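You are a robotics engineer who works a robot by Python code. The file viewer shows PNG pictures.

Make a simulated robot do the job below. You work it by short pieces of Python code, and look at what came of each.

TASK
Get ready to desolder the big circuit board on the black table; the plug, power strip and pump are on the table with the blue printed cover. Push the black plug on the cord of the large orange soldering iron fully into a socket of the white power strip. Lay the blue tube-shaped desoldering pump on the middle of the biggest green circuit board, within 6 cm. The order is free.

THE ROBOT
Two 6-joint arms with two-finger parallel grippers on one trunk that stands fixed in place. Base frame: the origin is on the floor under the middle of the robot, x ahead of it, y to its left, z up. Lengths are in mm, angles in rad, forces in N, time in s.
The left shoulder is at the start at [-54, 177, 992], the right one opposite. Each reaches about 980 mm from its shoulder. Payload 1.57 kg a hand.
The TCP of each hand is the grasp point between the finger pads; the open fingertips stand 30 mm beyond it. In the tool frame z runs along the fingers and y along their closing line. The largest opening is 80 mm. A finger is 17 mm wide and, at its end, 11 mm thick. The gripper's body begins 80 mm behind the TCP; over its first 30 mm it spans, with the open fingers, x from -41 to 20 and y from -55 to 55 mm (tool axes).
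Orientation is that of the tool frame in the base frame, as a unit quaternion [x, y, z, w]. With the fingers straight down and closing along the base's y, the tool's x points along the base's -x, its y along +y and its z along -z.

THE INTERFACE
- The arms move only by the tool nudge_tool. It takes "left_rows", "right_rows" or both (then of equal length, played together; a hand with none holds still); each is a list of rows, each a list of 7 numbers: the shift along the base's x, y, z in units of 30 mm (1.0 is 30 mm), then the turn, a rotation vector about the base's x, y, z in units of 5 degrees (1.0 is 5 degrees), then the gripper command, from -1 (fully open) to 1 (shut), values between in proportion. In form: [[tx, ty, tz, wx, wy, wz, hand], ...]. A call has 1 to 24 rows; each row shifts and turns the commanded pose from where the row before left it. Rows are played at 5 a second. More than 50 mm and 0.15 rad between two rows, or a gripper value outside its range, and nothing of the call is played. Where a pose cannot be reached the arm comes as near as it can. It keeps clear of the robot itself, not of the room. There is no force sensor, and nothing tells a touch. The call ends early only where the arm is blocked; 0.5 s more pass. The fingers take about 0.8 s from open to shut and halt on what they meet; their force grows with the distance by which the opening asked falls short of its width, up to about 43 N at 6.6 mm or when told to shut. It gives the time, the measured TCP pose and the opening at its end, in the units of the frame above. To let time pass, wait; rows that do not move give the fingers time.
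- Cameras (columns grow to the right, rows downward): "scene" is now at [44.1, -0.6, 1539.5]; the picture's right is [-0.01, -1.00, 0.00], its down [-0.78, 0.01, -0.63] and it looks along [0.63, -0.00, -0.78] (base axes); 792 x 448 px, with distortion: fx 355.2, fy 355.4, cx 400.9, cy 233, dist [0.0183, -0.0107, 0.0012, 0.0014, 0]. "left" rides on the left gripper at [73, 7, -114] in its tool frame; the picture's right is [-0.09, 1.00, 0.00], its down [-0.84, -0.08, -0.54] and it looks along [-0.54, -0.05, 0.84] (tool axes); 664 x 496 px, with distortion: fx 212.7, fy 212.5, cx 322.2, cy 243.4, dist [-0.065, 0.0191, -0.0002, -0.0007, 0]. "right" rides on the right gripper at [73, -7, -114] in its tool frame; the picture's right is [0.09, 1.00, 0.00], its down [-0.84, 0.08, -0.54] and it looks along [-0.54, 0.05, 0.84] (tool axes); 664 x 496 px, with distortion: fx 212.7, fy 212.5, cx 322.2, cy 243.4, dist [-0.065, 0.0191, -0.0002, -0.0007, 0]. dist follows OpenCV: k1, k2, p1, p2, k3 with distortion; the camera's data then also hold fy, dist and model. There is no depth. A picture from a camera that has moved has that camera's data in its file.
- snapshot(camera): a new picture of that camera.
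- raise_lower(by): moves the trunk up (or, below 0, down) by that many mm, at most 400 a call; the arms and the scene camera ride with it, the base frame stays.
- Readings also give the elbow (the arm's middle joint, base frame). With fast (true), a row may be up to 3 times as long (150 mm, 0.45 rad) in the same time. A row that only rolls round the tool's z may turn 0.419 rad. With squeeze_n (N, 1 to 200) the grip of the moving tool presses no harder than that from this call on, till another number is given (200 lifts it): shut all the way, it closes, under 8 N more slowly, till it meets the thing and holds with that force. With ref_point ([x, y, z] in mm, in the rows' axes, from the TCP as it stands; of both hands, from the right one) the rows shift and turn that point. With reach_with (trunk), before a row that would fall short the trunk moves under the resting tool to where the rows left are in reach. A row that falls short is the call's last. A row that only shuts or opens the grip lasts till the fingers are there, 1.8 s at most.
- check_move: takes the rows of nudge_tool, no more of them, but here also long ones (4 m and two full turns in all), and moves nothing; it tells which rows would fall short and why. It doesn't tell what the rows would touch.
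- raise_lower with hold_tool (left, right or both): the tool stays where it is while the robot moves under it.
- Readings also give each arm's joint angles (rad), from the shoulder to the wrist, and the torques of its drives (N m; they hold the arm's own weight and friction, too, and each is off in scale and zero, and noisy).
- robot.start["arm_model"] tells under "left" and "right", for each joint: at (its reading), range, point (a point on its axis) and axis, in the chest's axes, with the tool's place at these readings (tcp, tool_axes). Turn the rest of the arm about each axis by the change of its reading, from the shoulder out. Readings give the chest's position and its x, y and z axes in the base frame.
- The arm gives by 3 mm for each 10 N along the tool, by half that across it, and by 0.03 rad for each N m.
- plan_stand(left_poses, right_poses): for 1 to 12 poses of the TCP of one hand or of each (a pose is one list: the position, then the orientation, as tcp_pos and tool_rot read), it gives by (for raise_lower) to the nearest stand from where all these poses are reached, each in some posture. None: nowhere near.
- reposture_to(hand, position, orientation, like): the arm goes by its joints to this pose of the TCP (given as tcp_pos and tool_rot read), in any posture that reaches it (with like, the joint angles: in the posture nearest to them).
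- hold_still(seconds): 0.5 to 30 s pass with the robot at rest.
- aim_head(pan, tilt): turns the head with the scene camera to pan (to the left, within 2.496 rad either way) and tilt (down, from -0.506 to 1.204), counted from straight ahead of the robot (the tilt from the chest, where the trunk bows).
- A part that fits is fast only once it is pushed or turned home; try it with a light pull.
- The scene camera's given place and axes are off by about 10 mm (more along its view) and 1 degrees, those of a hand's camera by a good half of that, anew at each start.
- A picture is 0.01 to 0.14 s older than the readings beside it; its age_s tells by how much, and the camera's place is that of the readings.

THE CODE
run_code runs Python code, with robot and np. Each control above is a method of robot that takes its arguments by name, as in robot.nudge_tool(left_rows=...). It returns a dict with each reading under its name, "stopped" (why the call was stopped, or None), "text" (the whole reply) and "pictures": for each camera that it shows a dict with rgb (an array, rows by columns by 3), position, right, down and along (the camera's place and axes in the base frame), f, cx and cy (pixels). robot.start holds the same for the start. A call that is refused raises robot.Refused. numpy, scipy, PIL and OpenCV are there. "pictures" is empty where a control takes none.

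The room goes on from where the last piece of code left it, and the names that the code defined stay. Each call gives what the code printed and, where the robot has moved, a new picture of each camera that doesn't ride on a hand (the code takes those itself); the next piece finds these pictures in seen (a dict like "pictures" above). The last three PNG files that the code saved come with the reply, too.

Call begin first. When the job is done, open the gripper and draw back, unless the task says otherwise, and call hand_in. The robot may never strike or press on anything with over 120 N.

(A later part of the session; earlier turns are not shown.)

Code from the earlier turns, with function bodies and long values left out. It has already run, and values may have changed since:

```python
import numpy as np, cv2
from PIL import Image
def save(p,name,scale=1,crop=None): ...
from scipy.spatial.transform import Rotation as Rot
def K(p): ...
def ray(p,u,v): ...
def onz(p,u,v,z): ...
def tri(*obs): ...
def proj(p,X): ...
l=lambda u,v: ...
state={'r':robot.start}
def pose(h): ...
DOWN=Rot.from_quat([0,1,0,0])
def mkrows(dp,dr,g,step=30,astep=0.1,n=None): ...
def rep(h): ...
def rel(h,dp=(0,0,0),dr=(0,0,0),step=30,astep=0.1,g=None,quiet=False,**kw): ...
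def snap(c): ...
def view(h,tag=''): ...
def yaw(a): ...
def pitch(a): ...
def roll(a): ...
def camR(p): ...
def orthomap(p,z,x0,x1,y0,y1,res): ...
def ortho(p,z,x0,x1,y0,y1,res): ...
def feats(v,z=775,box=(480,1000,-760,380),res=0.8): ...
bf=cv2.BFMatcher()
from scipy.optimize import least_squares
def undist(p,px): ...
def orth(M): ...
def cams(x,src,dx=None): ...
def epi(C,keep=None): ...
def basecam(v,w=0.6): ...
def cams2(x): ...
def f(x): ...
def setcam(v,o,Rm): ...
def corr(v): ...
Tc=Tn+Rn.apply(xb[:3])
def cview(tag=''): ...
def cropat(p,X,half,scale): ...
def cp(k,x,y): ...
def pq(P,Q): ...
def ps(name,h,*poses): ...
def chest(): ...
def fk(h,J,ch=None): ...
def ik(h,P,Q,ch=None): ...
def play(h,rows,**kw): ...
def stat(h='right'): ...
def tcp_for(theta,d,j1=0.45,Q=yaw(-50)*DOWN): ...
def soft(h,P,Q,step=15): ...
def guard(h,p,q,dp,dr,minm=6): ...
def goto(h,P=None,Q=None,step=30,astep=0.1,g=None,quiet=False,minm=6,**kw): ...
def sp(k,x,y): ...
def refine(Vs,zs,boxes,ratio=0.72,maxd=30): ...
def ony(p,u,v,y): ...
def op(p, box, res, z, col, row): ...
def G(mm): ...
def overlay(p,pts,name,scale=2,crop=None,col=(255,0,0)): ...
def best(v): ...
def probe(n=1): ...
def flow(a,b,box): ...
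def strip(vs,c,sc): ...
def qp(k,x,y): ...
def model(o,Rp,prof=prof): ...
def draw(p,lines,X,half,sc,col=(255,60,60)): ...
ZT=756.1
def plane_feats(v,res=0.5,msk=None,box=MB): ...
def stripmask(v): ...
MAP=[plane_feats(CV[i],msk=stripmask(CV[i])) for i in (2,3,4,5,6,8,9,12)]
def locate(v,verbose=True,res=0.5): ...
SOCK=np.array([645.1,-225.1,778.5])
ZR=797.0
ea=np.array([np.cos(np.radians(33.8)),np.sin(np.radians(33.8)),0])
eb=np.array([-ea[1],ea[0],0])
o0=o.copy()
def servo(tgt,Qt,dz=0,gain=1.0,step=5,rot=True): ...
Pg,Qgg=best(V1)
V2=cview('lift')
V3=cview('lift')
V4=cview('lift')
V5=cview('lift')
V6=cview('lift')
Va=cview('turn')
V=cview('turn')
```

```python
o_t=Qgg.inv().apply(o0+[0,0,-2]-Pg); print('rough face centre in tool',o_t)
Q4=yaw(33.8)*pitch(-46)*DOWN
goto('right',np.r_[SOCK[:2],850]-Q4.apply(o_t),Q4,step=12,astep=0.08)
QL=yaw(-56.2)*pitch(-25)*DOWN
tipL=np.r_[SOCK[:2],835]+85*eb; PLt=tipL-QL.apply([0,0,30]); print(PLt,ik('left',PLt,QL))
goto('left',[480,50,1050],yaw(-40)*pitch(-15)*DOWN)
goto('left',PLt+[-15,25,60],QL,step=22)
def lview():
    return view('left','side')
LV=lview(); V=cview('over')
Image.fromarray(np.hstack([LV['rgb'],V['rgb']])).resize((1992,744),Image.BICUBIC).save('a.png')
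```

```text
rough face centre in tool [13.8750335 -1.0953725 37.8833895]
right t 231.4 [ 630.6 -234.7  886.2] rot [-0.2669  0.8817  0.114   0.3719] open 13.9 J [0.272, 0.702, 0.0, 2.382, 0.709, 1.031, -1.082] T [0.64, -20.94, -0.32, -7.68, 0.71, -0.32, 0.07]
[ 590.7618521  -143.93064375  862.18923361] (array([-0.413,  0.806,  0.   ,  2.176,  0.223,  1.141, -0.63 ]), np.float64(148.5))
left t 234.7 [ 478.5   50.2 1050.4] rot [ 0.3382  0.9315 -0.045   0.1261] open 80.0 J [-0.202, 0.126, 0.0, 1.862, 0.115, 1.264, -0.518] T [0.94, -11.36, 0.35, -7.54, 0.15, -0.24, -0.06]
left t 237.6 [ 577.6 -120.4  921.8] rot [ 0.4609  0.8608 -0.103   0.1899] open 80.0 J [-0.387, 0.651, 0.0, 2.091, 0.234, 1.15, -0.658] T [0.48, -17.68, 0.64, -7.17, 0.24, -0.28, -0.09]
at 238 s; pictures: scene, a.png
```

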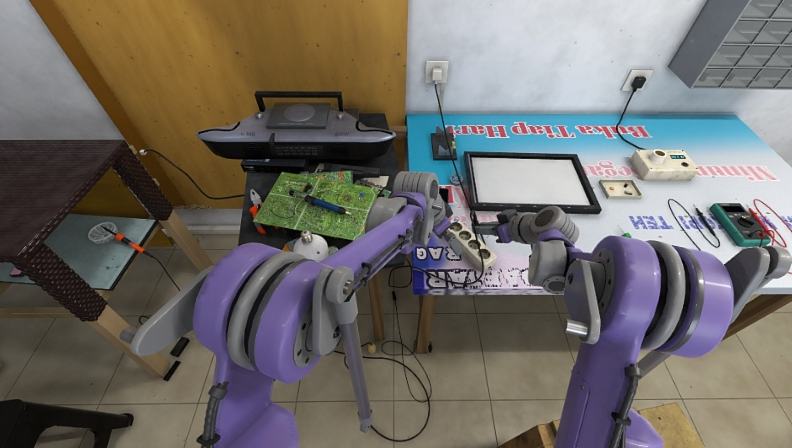

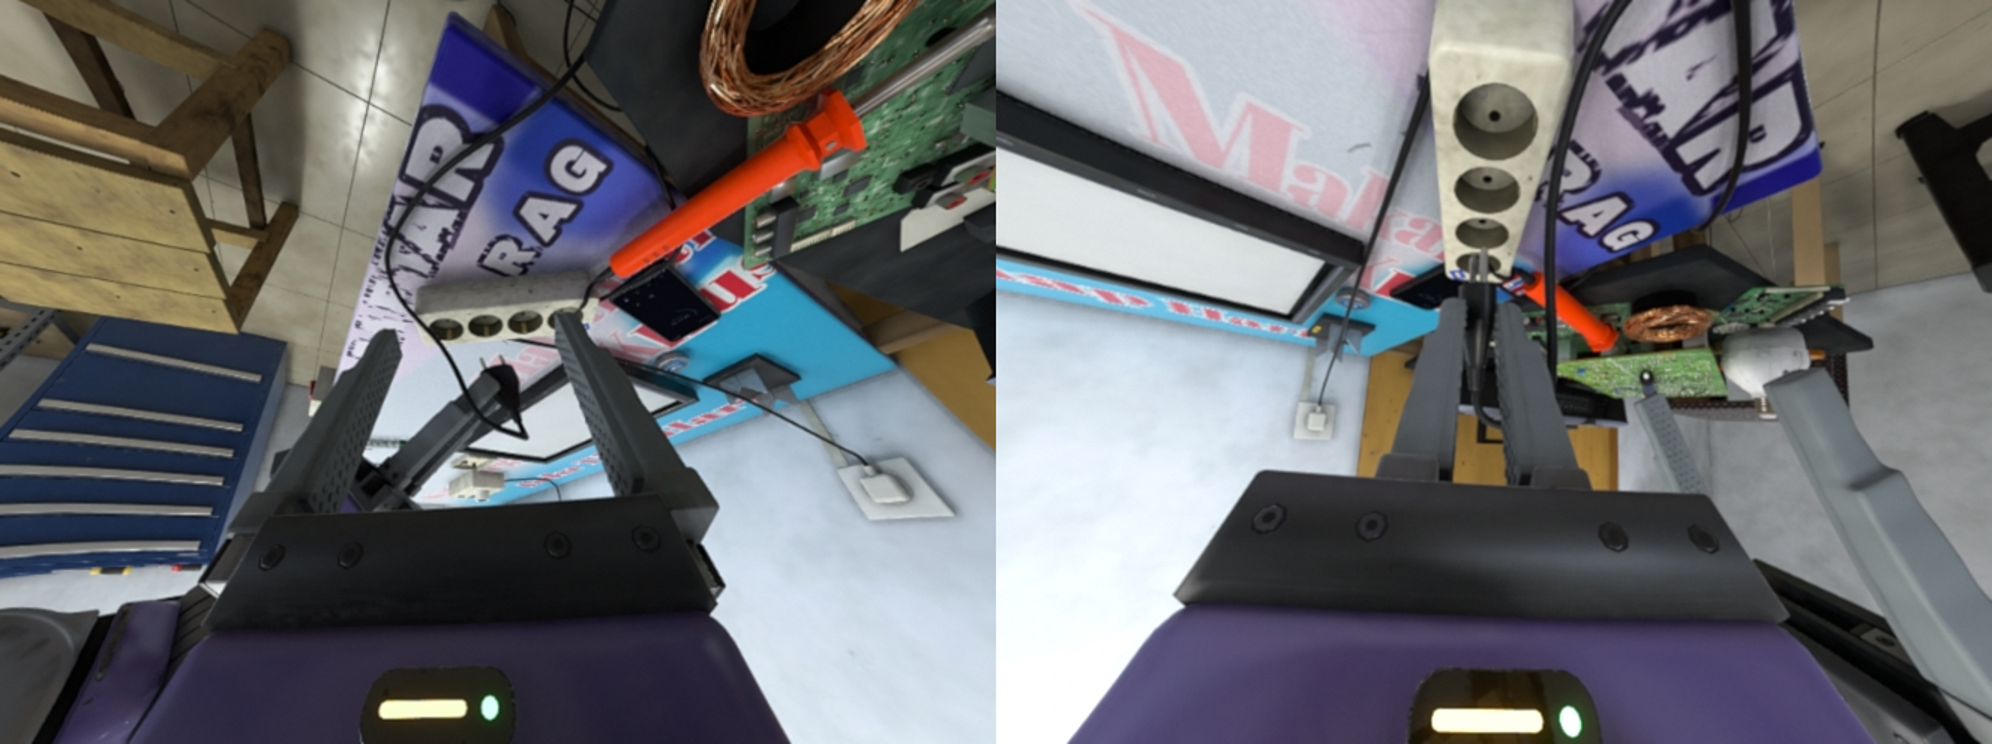

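```python
rep('right')
strip((V6,Va,V),(285,150,365,280),7).save('a.png')
save(LV,'b.png',8,(260,180,410,320))
```

```text
right t 238.1 [ 630.6 -235.   886.3] rot [-0.2669  0.8817  0.114   0.3719] open 13.9 J [0.272, 0.702, 0.0, 2.382, 0.709, 1.033, -1.082] T [0.28, -21.6, -0.01, -7.57, 0.67, -0.38, 0.03]
at 238 s; pictures: a.png, b.png
```

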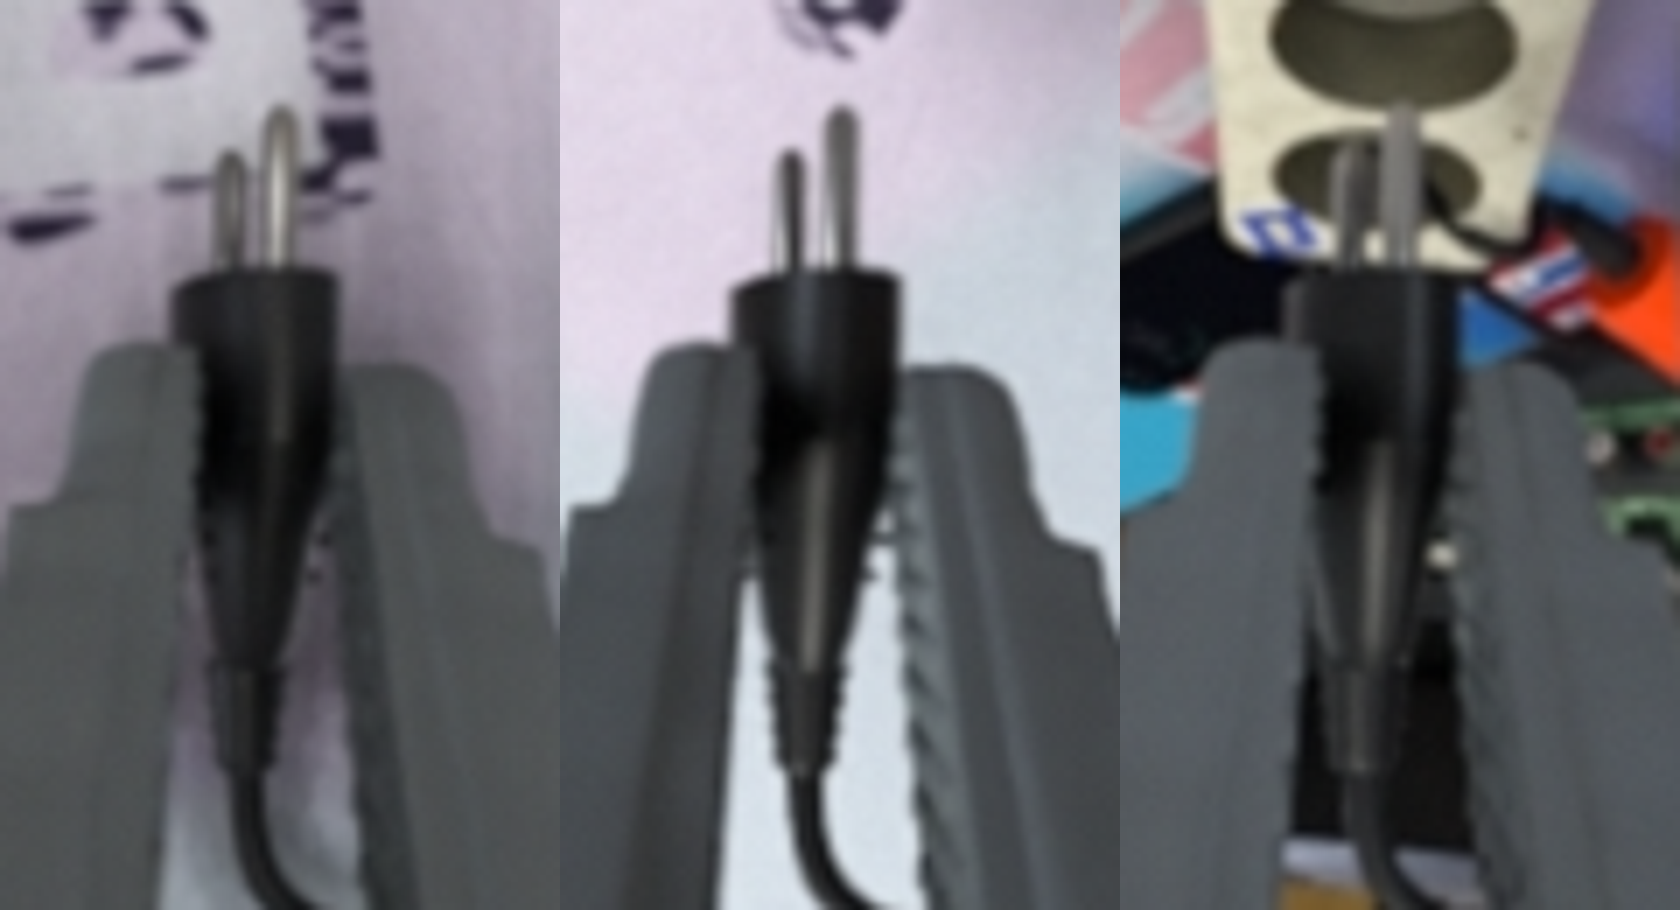

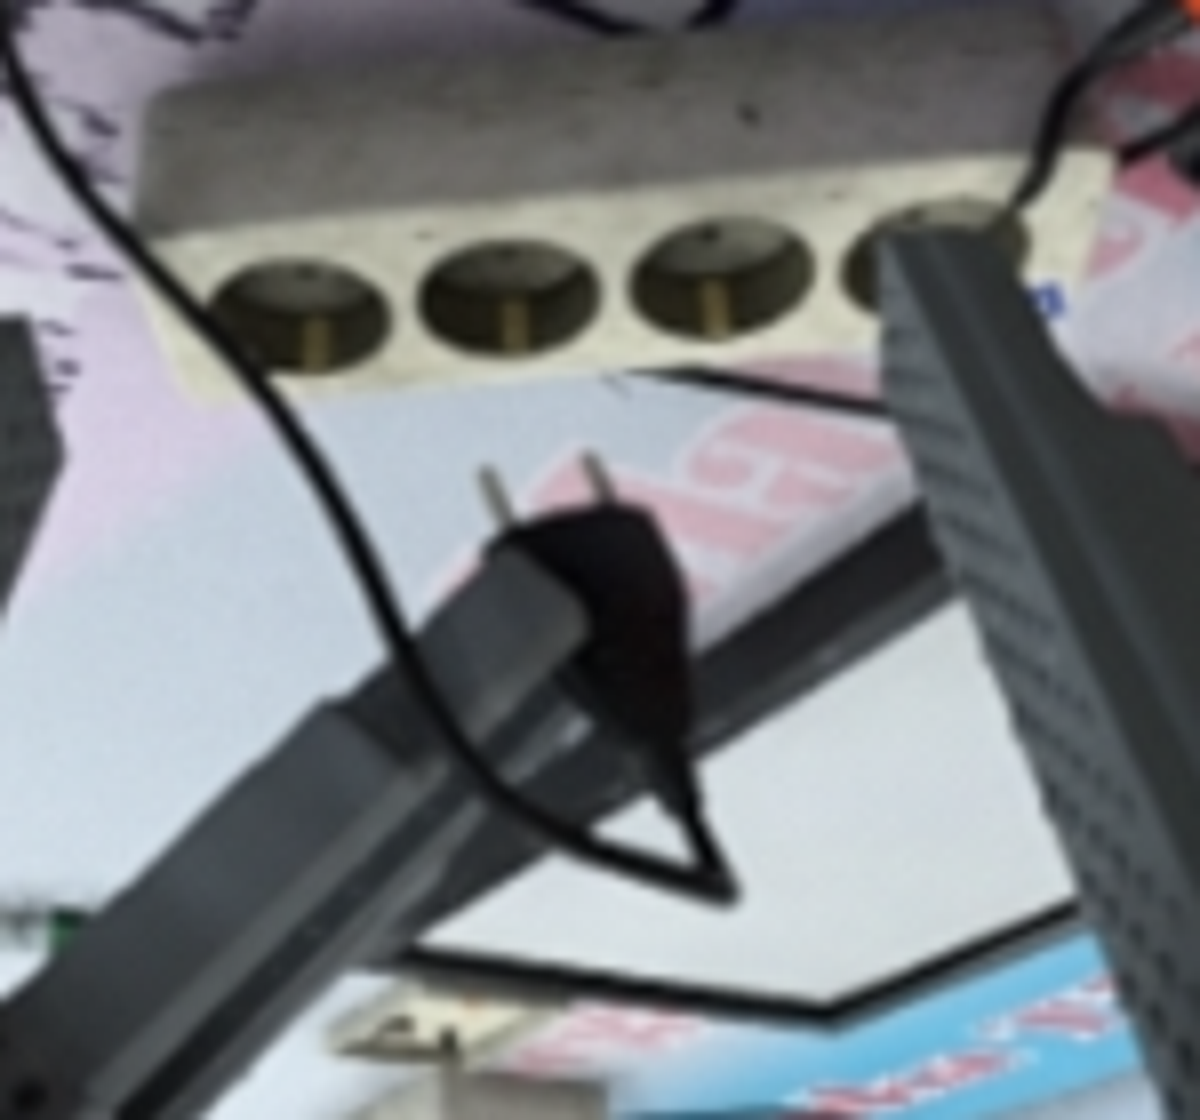

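```python
def locate(v,verbose=True,res=0.5,maxd=6,sp_=1.5,sr=2.0):
    X,d=plane_feats(v,res); A=[];Bw=[]
    for Xm,dm in MAP:
        for a,b in bf.knnMatch(d,dm,k=2):
            if a.distance<0.78*b.distance and np.linalg.norm(X[a.queryIdx]-Xm[a.trainIdx])<maxd: A.append(X[a.queryIdx]);Bw.append(Xm[a.trainIdx])
    A=np.array(A);Bw=np.array(Bw); dirs=A-v['position']
    def err(x):
        dd=Rot.from_rotvec(x[3:]*1e-3).apply(dirs); o=v['position']+x[:3]
        return (o+dd*((ZT-o[2])/dd[:,2])[:,None]-Bw)[:,:2]
    x=np.zeros(6)
    for sc in ([3,1,0.35] if maxd>6 else [0.35]):
        def f(x):
            e=err(x); n=np.linalg.norm(e,axis=1,keepdims=True)+1e-9
            return np.r_[(e/n*np.sqrt(np.log1p((n/sc)**2))*0.6).ravel(),x[:3]/sp_,x[3:]/sr]
        so=least_squares(f,x); x=so.x
    n=np.linalg.norm(err(x),axis=1)
    if verbose: print('locate',len(A),'inl',(n<0.7).sum(),'med',np.median(n).round(2),'adj',x.round(1))
    return setcam(v,v['position']+x[:3],Rot.from_rotvec(x[3:]*1e-3).as_matrix()@camR(v))
def lloc(v): return locate(locate(setcam(v,v['position'],orth(camR(v))),maxd=20,sp_=6,sr=12),sp_=3,sr=6)
LVa=lloc(LV); Va_=locate(V)
goto('left',PLt+[0,0,5],QL,step=12)
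state['r']=robot.hold_still(seconds=0.5)
LVb=lloc(lview())
def stripmodel():
    th=np.linspace(0,2*np.pi,41); L=[]
    for k in (-1,0,1,2):
        c=SOCK+k*39.3*ea; L.append(np.c_[c[0]+17.6*np.cos(th),c[1]+17.6*np.sin(th),np.full(41,ZR)])
    for sg in (-1,1):
        c=SOCK+sg*9.7*ea; L.append(np.c_[c[0]+2.4*np.cos(th),c[1]+2.4*np.sin(th),np.full(41,SOCK[2])])
    return L
XC=np.r_[SOCK[:2],835]
a=draw(LVb,stripmodel(),XC,80,6); b=draw(Va_,stripmodel(),XC,80,6)
Image.fromarray(np.hstack([a,b])).save('a.png')
print(cropat(LVb,XC,80,6)[1],cropat(Va_,XC,80,6)[1])
```

```text
locate 483 inl 382 med 0.29 adj [-0.3  6.1  1.3  4.2 -5.8 -2.8]
locate 498 inl 415 med 0.27 adj [-0.   0.1 -0.3 -0.9 -0.4 -0.1]
locate 341 inl 266 med 0.39 adj [-0.5  0.2  0.2  1.4  1.1  0.2]
left t 239.8 [ 589.7 -145.   867.7] rot [ 0.4609  0.8608 -0.103   0.1899] open 80.0 J [-0.414, 0.796, 0.0, 2.168, 0.223, 1.143, -0.63] T [-0.52, -19.24, 0.6, -6.85, -0.02, -0.3, -0.06]
locate 449 inl 370 med 0.28 adj [ 1.   5.4  2.2  3.3 -3.2 -4.7]
locate 513 inl 423 med 0.28 adj [ 0.   0.1 -0.1 -0.4 -0.1 -0.4]
(247, 186) (244, 92)
at 240 s; pictures: scene, a.png
```

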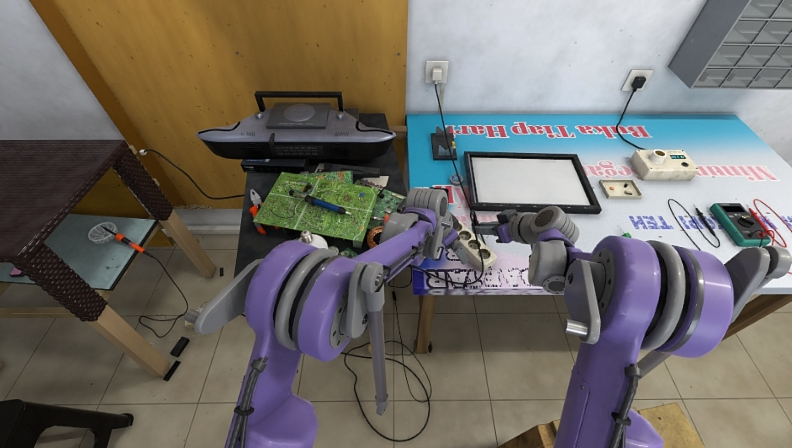

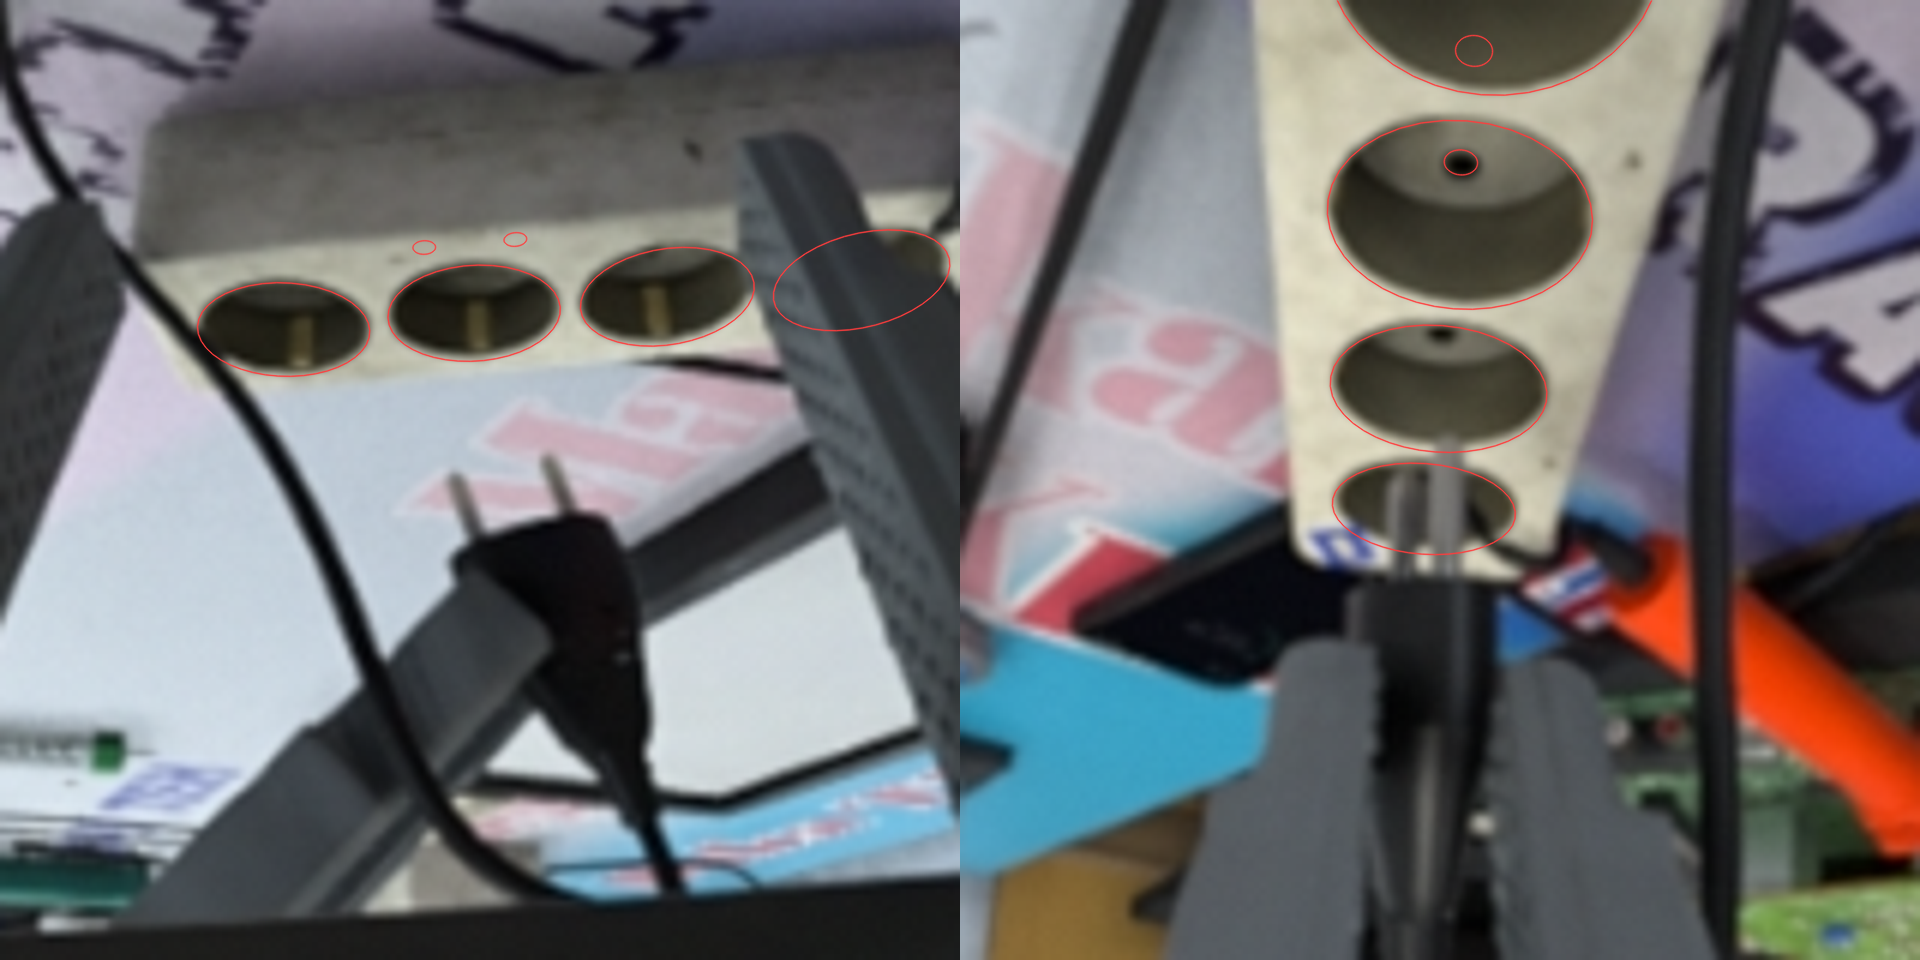

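```python
def px(p,org,sc,x,y): return (p,org[0]+(x+.5)/sc-.5,org[1]+(y+.5)/sc-.5)
rB=px(Va_,(285,150),7,283,105); rA=px(Va_,(285,150),7,231,149); rT=px(Va_,(285,150),7,244,775)
pB=tri(rB,px(LVb,(247,186),6,455,473),px(LVa,(260,180),8,483,466))
pA=tri(rA,px(LVb,(247,186),6,548,455),px(LVa,(260,180),8,589,452))
pT=tri(rT,px(LVb,(247,186),6,644,818),px(LVa,(260,180),8,683,812))
print(pB,pA,pT,np.linalg.norm(pA[0]-pB[0]),np.linalg.norm(pT[0]-(pA[0]+pB[0])/2))
mid=(pA[0]+pB[0])/2; s=pT[0]-mid; s/=np.linalg.norm(s); w=pA[0]-pB[0]; print('skew',np.degrees(np.arcsin(w@s/np.linalg.norm(w)))); w-=s*(w@s); w/=np.linalg.norm(w)
Rw=np.stack([w,np.cross(s,w),s],1); ow=mid+17.2*s
print('s',s@ea,s@eb,'w heading',np.degrees(np.arctan2(w[1],w[0])))
Pb,Qb=best(Va_)
o_t=Qb.inv().apply(ow-Pb); R_t=Qb.inv()*Rot.from_matrix(Rw); print(o_t,R_t.as_matrix().round(3))
for nm,X in [('C2+',[8.5,7,30]),('C2-',[8.5,-7,30]),('C1+',[-8.5,7,30]),('C1-',[-8.5,-7,30])]: print(nm,R_t.inv().apply(np.array(X)-o_t).round(1))
def model(o,Rp,prof=prof):
    L=[];th=np.linspace(0,2*np.pi,33)
    for z,a,b in prof: L.append(np.c_[a*np.cos(th),b*np.sin(th),np.full(33,z)])
    for x in (-9.6,9.6): L.append(np.array([[x,0,0],[x,0,-17.2]]))
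    return [o+l@Rp.T for l in L]
Vclean=dict(Va_); Vclean['rgb']=Va['rgb']
XC=ow+15*s
Image.fromarray(np.hstack([draw(LVb,model(ow,Rw),XC,55,8),draw(Vclean,model(ow,Rw),XC,55,8)])).save('a.png')
Rgoal=Rot.from_matrix(np.stack([ea,eb,[0,0,1]],1)); Q5=Rgoal*R_t.inv(); print('fingers',Q5.apply([0,0,1]).round(3),'tool y',Q5.apply([0,1,0]).round(3))
P5=np.r_[SOCK[:2],ZR-7]-Q5.apply(o_t); print(P5,ik('right',P5,Q5),'camera',P5+Q5.apply(Tc))
```

```text
(array([ 640.2, -228.1,  832.5]), [0.1, 0.4, 0.4]) (array([ 658. , -222.1,  827.8]), [0.0, 0.1, 0.1]) (array([ 662.3, -211. ,  899.1]), [0.7, 0.9, 0.5]) 19.36310925445598 71.60413745028987
skew -0.18616797653742478
s 0.2627329068244954 0.061082767671078696 w heading 18.65235327234702
[10.48840553 -2.48452823 45.66153853] [[-0.483 -0.069 -0.873]
 [-0.256  0.965  0.065]
 [ 0.838  0.255 -0.483]]
C2+ [-14.6   5.3   9.9]
C2- [-11.   -8.2   9. ]
C1+ [-6.4  6.5 24.8]
C1- [-2.8 -7.  23.9]
fingers [ 0.554  0.678 -0.483] tool y [-0.749  0.659  0.065]
[ 621.72784714 -250.98058097  821.38620128] (array([ 0.402,  1.017,  0.   ,  2.531,  1.094,  1.29 , -1.417]), np.float64(180.1)) camera [ 538.97544606 -354.90191164  818.66620858]
at 240 s; pictures: a.png
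```

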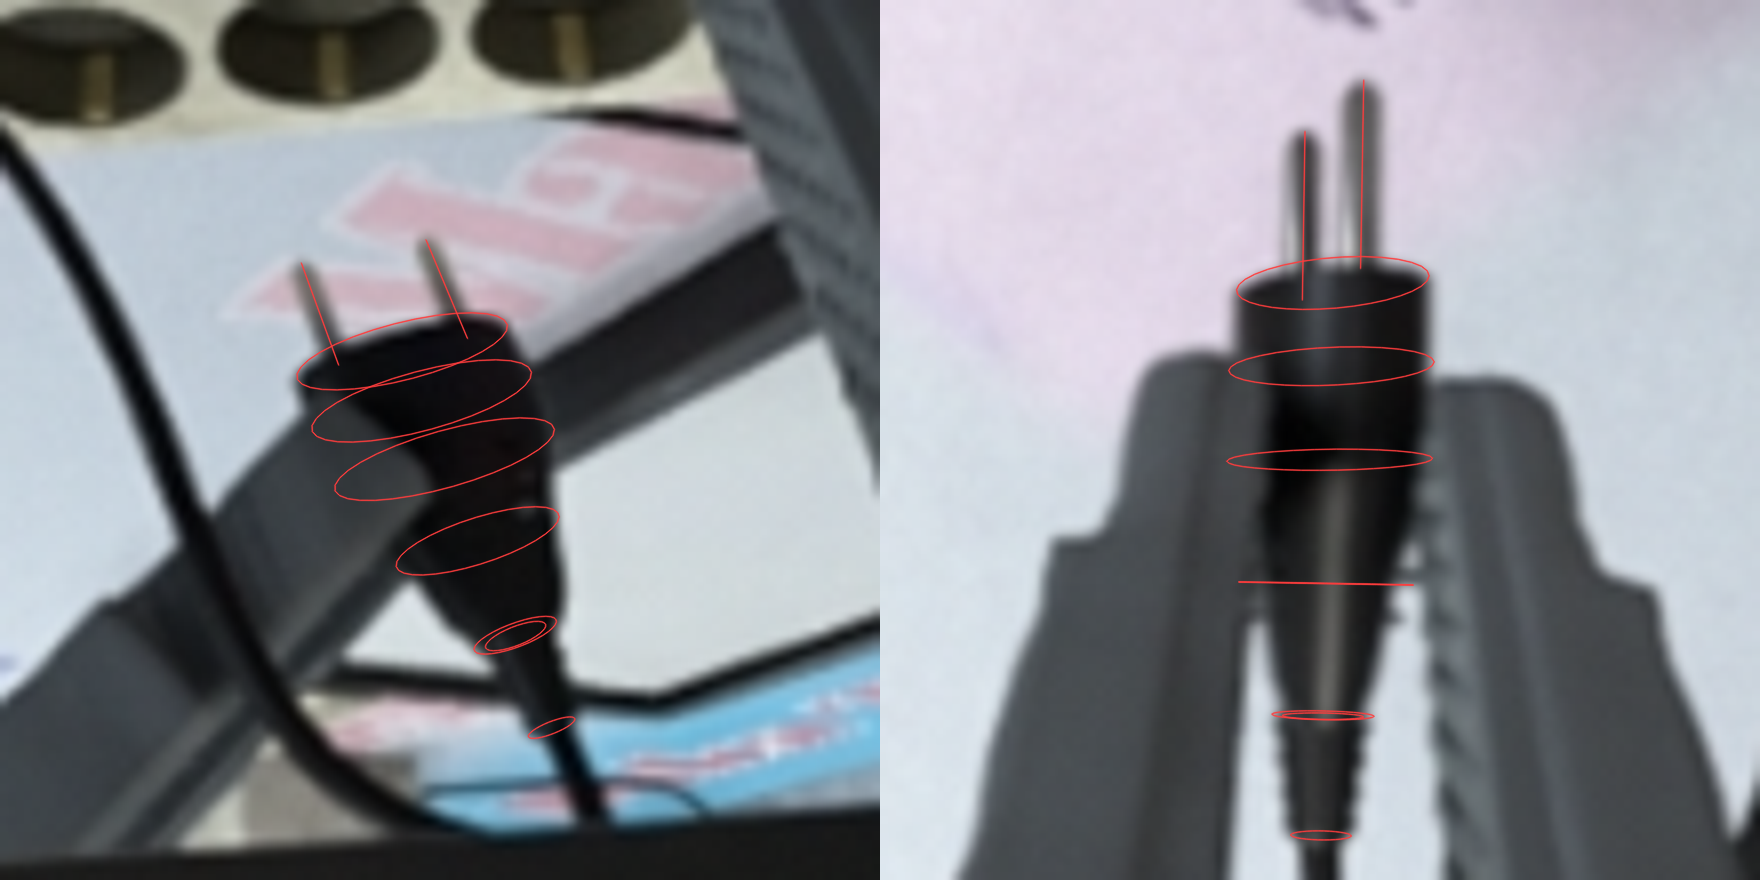

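```python
def plugpose(V):
    Pb,Qb=best(V); return Pb+Qb.apply(o_t),(Qb*R_t).as_matrix()
def perr(V,zface):
    ow,Rw=plugpose(V); tip=ow-17.2*Rw[:,2]
    dr=(Rgoal*Rot.from_matrix(Rw).inv()).as_rotvec()
    e=tip-SOCK
    print('pin-tip centre: along %.2f across %.2f | face z %.2f (%.2f over rim) | rot err'%(e@ea,e@eb,ow[2],ow[2]-ZR),np.degrees([dr@ea,dr@eb,dr[2]]).round(2))
    return np.r_[SOCK[:2],zface]-ow,dr,ow
def pmove(V,zface,gain=1.0,rgain=1.0,step=5,astep=0.05):
    d,dr,ow=perr(V,zface); Pb,Qb=best(V)
    d[:2]*=gain; dr=dr*rgain
    newP=ow+d+Rot.from_rotvec(dr).apply(Pb-ow)
    rel('right',newP-Pb,dr,step=step,astep=astep,quiet=True)
def both(name='a.png',half=55,sc=8):
    V=locate(cview('ins')); LVn=lview(); LVn=setcam(LVn,LVb['position'],camR(LVb))
    ow,Rw=plugpose(V); XC=ow
    m=model(ow,Rw); m=[m[0],m[2],m[-3],m[-2],m[-1]]
    def d2(p):
        im,(u0,v0)=cropat(p,XC,half,sc); im=im.copy()
        for ls,col in ((m,(255,60,60)),(stripmodel(),(0,255,0))):
            for l in ls:
                q=((proj(p,l)-[u0,v0]+.5)*sc-.5)*16; cv2.polylines(im,[q.round().astype(np.int32)],False,col,1,cv2.LINE_AA,4)
        return im
    Image.fromarray(np.hstack([d2(LVn),d2(V)])).save(name); rep('right')
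    return V,LVn
pmove(Va_,ZR+38)
V=locate(cview('ins'))
pmove(V,ZR+26)
V,LV=both(); perr(V,0);
```

```text
pin-tip centre: along 3.32 across -2.23 | face z 846.71 (49.71 over rim) | rot err [  5.42 -14.72  14.17]
locate 303 inl 220 med 0.37 adj [ 0.1 -0.3  0.2  1.9  0.5  2. ]
pin-tip centre: along -1.52 across 0.54 | face z 835.93 (38.93 over rim) | rot err [ 0.1   0.29 -0.23]
locate 313 inl 216 med 0.41 adj [-0.4  0.1  0.4  0.8  2.4  1.2]
right t 244.2 [ 624.6 -249.8  854. ] rot [-0.3361  0.7932  0.2331  0.4511] open 14.1 J [0.398, 0.937, 0.0, 2.482, 1.091, 1.281, -1.41] T [0.71, -23.11, -0.41, -6.66, 0.93, -0.07, 0.0]
pin-tip centre: along 1.10 across 0.24 | face z 821.85 (24.85 over rim) | rot err [-0.15 -0.16  0.29]
at 244 s; pictures: scene, a.png
```

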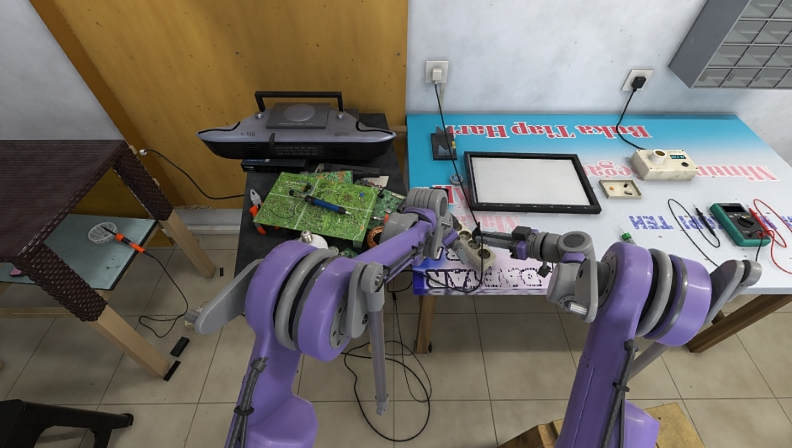

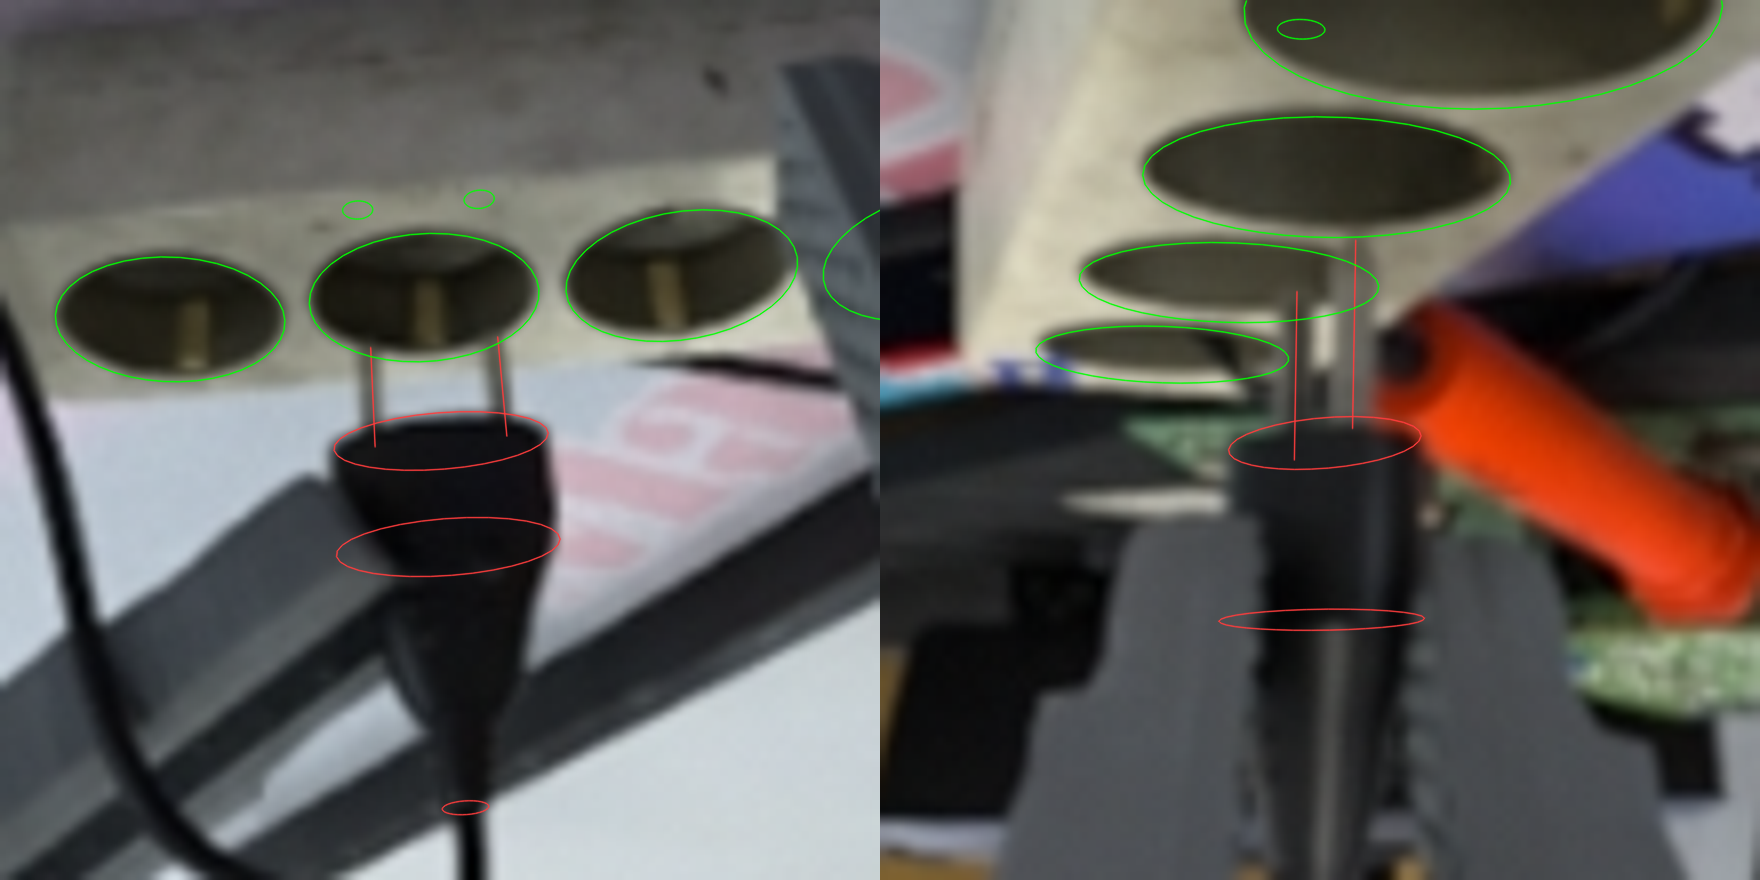

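```python
pmove(V,ZR+12,gain=0.8,rgain=0,step=4)
V=locate(cview('ins'))
pmove(V,ZR+3,gain=0.8,rgain=0,step=3)
V,LV=both(); perr(V,0);
```

```text
pin-tip centre: along 1.10 across 0.24 | face z 821.85 (24.85 over rim) | rot err [-0.15 -0.16  0.29]
locate 309 inl 212 med 0.45 adj [ 0.1 -0.4 -0.   0.9  1.3  1.8]
pin-tip centre: along -0.24 across 0.02 | face z 808.68 (11.68 over rim) | rot err [-0.15 -0.15  0.31]
locate 329 inl 240 med 0.37 adj [ 0.6 -0.3  0.2  0.8  1.9  1.6]
right t 247.4 [ 622.  -250.4  831.8] rot [-0.3361  0.7932  0.2331  0.4511] open 14.1 J [0.398, 0.99, 0.0, 2.519, 1.091, 1.283, -1.41] T [0.93, -23.11, -0.14, -6.12, 0.92, -0.12, 0.02]
pin-tip centre: along -0.06 across -0.12 | face z 799.89 (2.89 over rim) | rot err [-0.16 -0.14  0.29]
at 247 s; pictures: scene, a.png
```

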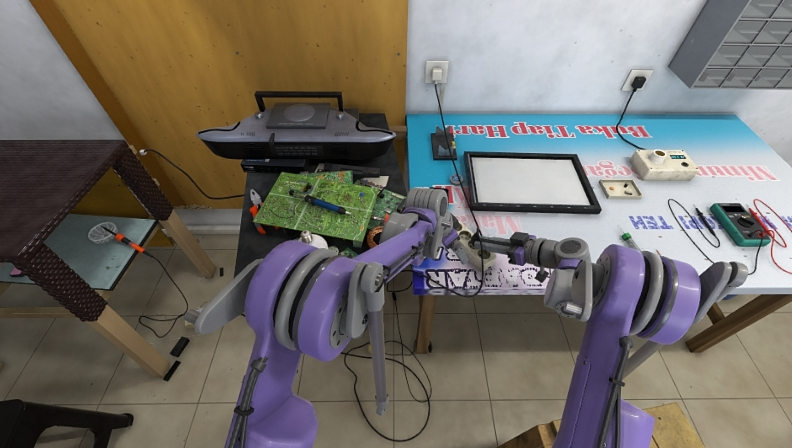

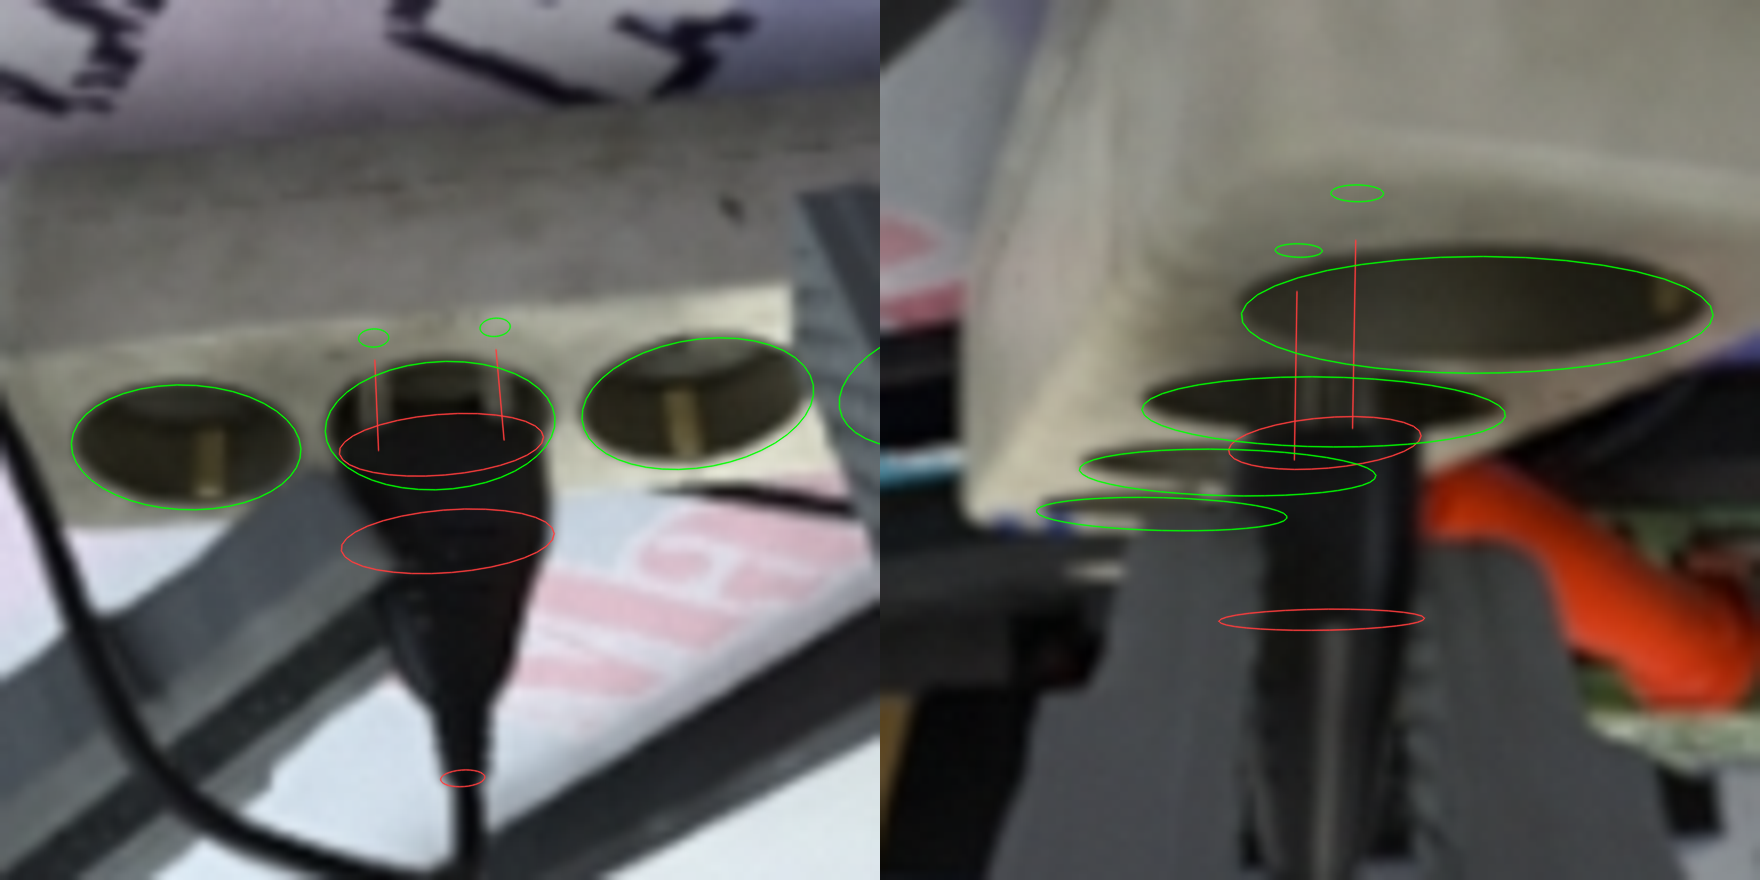

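```python
def torq(n=4):
    T=[]
    for _ in range(n):
        r=robot.hold_still(seconds=0.5); state['r']=r; T.append(r['right_joint torques'])
    return np.mean(T,0)
def force(T,T0,pt):
    J=np.array(state['r']['right_joint angles']); P0,Q0=fk('right',J); X0=P0+Q0.apply(pt); Jm=[]
    for i in (0,1,3,4,5,6):
        J1=J.copy(); J1[i]+=1e-4; P,Q=fk('right',J1); Jm.append((P+Q.apply(pt)-X0)/1e-4/1000)
    Jm=np.array(Jm); wt=1/np.array([.3,.4,.3,.08,.08,.05]); dT=np.delete(T-T0,2)
    F_=np.linalg.lstsq(-Jm*wt[:,None],dT*wt,rcond=None)[0]
    return np.array([F_@ea,F_@eb,F_[2]]).round(1)
T0=torq(); Vref=V; print(T0.round(2))
for k in range(3):
    rel('right',[0,0,-2],quiet=True); T=torq(2); V=locate(cview('ins'),verbose=False); perr(V,0)
    Fe=force(T,T0,o_t); print('  F',Fe,(T-T0).round(2),'open',state['r']['right_opening'])
    if Fe[2]>6: break
V,LV=both()
```

```text
[ 7.40e-01 -2.33e+01 -1.10e-01 -6.36e+00  9.50e-01 -9.00e-02  2.00e-02]
pin-tip centre: along 0.01 across -0.08 | face z 797.77 (0.77 over rim) | rot err [-0.16 -0.09  0.37]
  F [-0.   0.  -0.2] [-0.   -0.15 -0.05  0.01  0.04 -0.02  0.02] open 14.1
pin-tip centre: along 0.14 across -0.06 | face z 796.08 (-0.92 over rim) | rot err [-0.17 -0.08  0.34]
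  F [0.2 0.2 0. ] [ 0.18  0.07  0.14 -0.02 -0.03 -0.03  0.01] open 14.1
pin-tip centre: along 0.04 across -0.16 | face z 794.03 (-2.97 over rim) | rot err [-0.16 -0.12  0.32]
  F [ 0.  -0.1 -0. ] [-0.04 -0.08 -0.04  0.1   0.01  0.01  0.01] open 14.1
locate 334 inl 249 med 0.38 adj [ 0.2  0.1 -0.8  1.3  1.8  2.1]
right t 256.1 [ 622.6 -250.2  826. ] rot [-0.3361  0.7932  0.2331  0.4511] open 14.1 J [0.398, 1.004, 0.0, 2.527, 1.091, 1.281, -1.41] T [0.84, -23.2, -0.28, -6.35, 0.95, -0.1, 0.06]
at 256 s; pictures: scene, a.png
```

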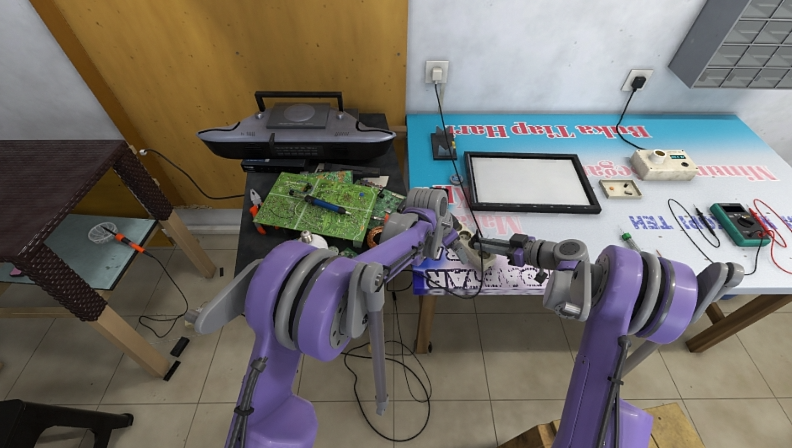

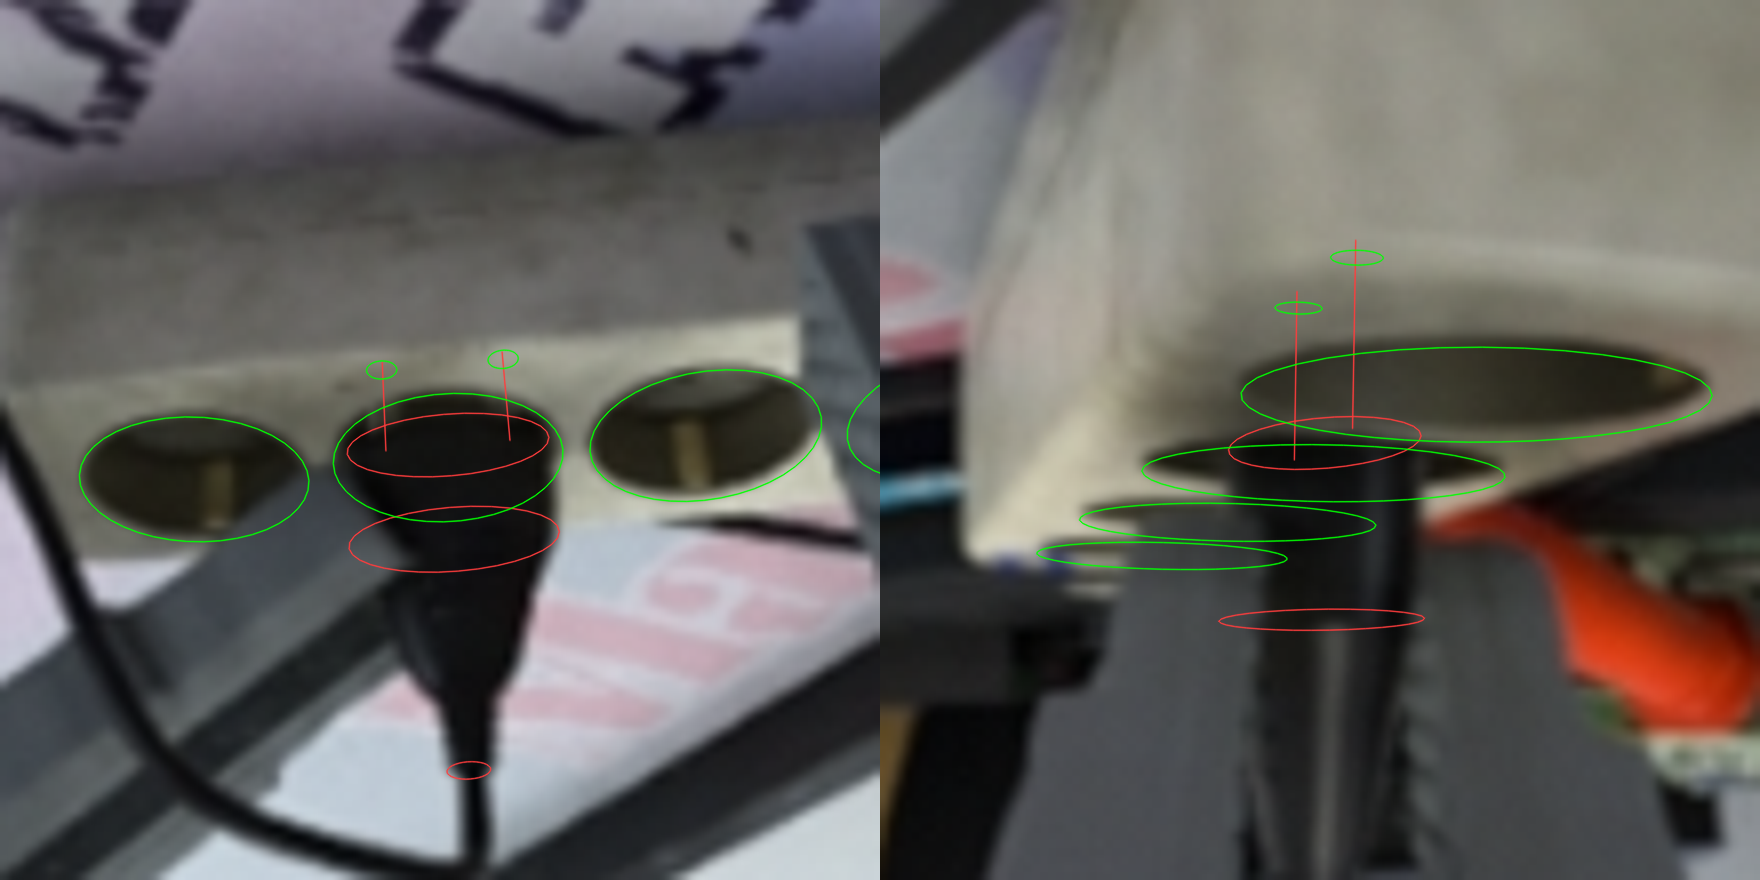

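```python
for k in range(4):
    rel('right',[0,0,-1.5],quiet=True); T=torq(2); V=locate(cview('ins'),verbose=False); perr(V,0)
    Fe=force(T,T0,o_t); print('  F',Fe,(T-T0).round(2),'open',state['r']['right_opening'])
    if np.linalg.norm(Fe)>4: break
V,LV=both()
```

```text
pin-tip centre: along 0.13 across -0.09 | face z 792.93 (-4.07 over rim) | rot err [-0.17 -0.14  0.27]
  F [ 0.  -0.  -0.1] [-0.02 -0.15  0.25  0.03  0.02 -0.01 -0.01] open 14.1
pin-tip centre: along 0.13 across -0.06 | face z 791.55 (-5.45 over rim) | rot err [-0.17  0.05  0.25]
  F [ 0.7 -0.2  2.8] [ 0.12  0.63  0.16  0.73 -0.66  0.16 -0.02] open 14.1
pin-tip centre: along -0.06 across -0.15 | face z 790.83 (-6.17 over rim) | rot err [-0.18  0.15  0.32]
  F [ 0.6 -0.5  4.5] [-0.03  1.25 -0.13  0.84 -1.01  0.25  0.04] open 14.0
locate 358 inl 277 med 0.35 adj [ 0.3 -0.5  0.4  0.6  1.3 -0.2]
right t 262.5 [ 622.1 -251.   821.3] rot [-0.3371  0.7911  0.235   0.4531] open 14.0 J [0.4, 1.016, 0.0, 2.534, 1.096, 1.281, -1.414] T [0.73, -22.35, 0.2, -5.63, -0.03, 0.09, 0.06]
at 262 s; pictures: scene, a.png
```

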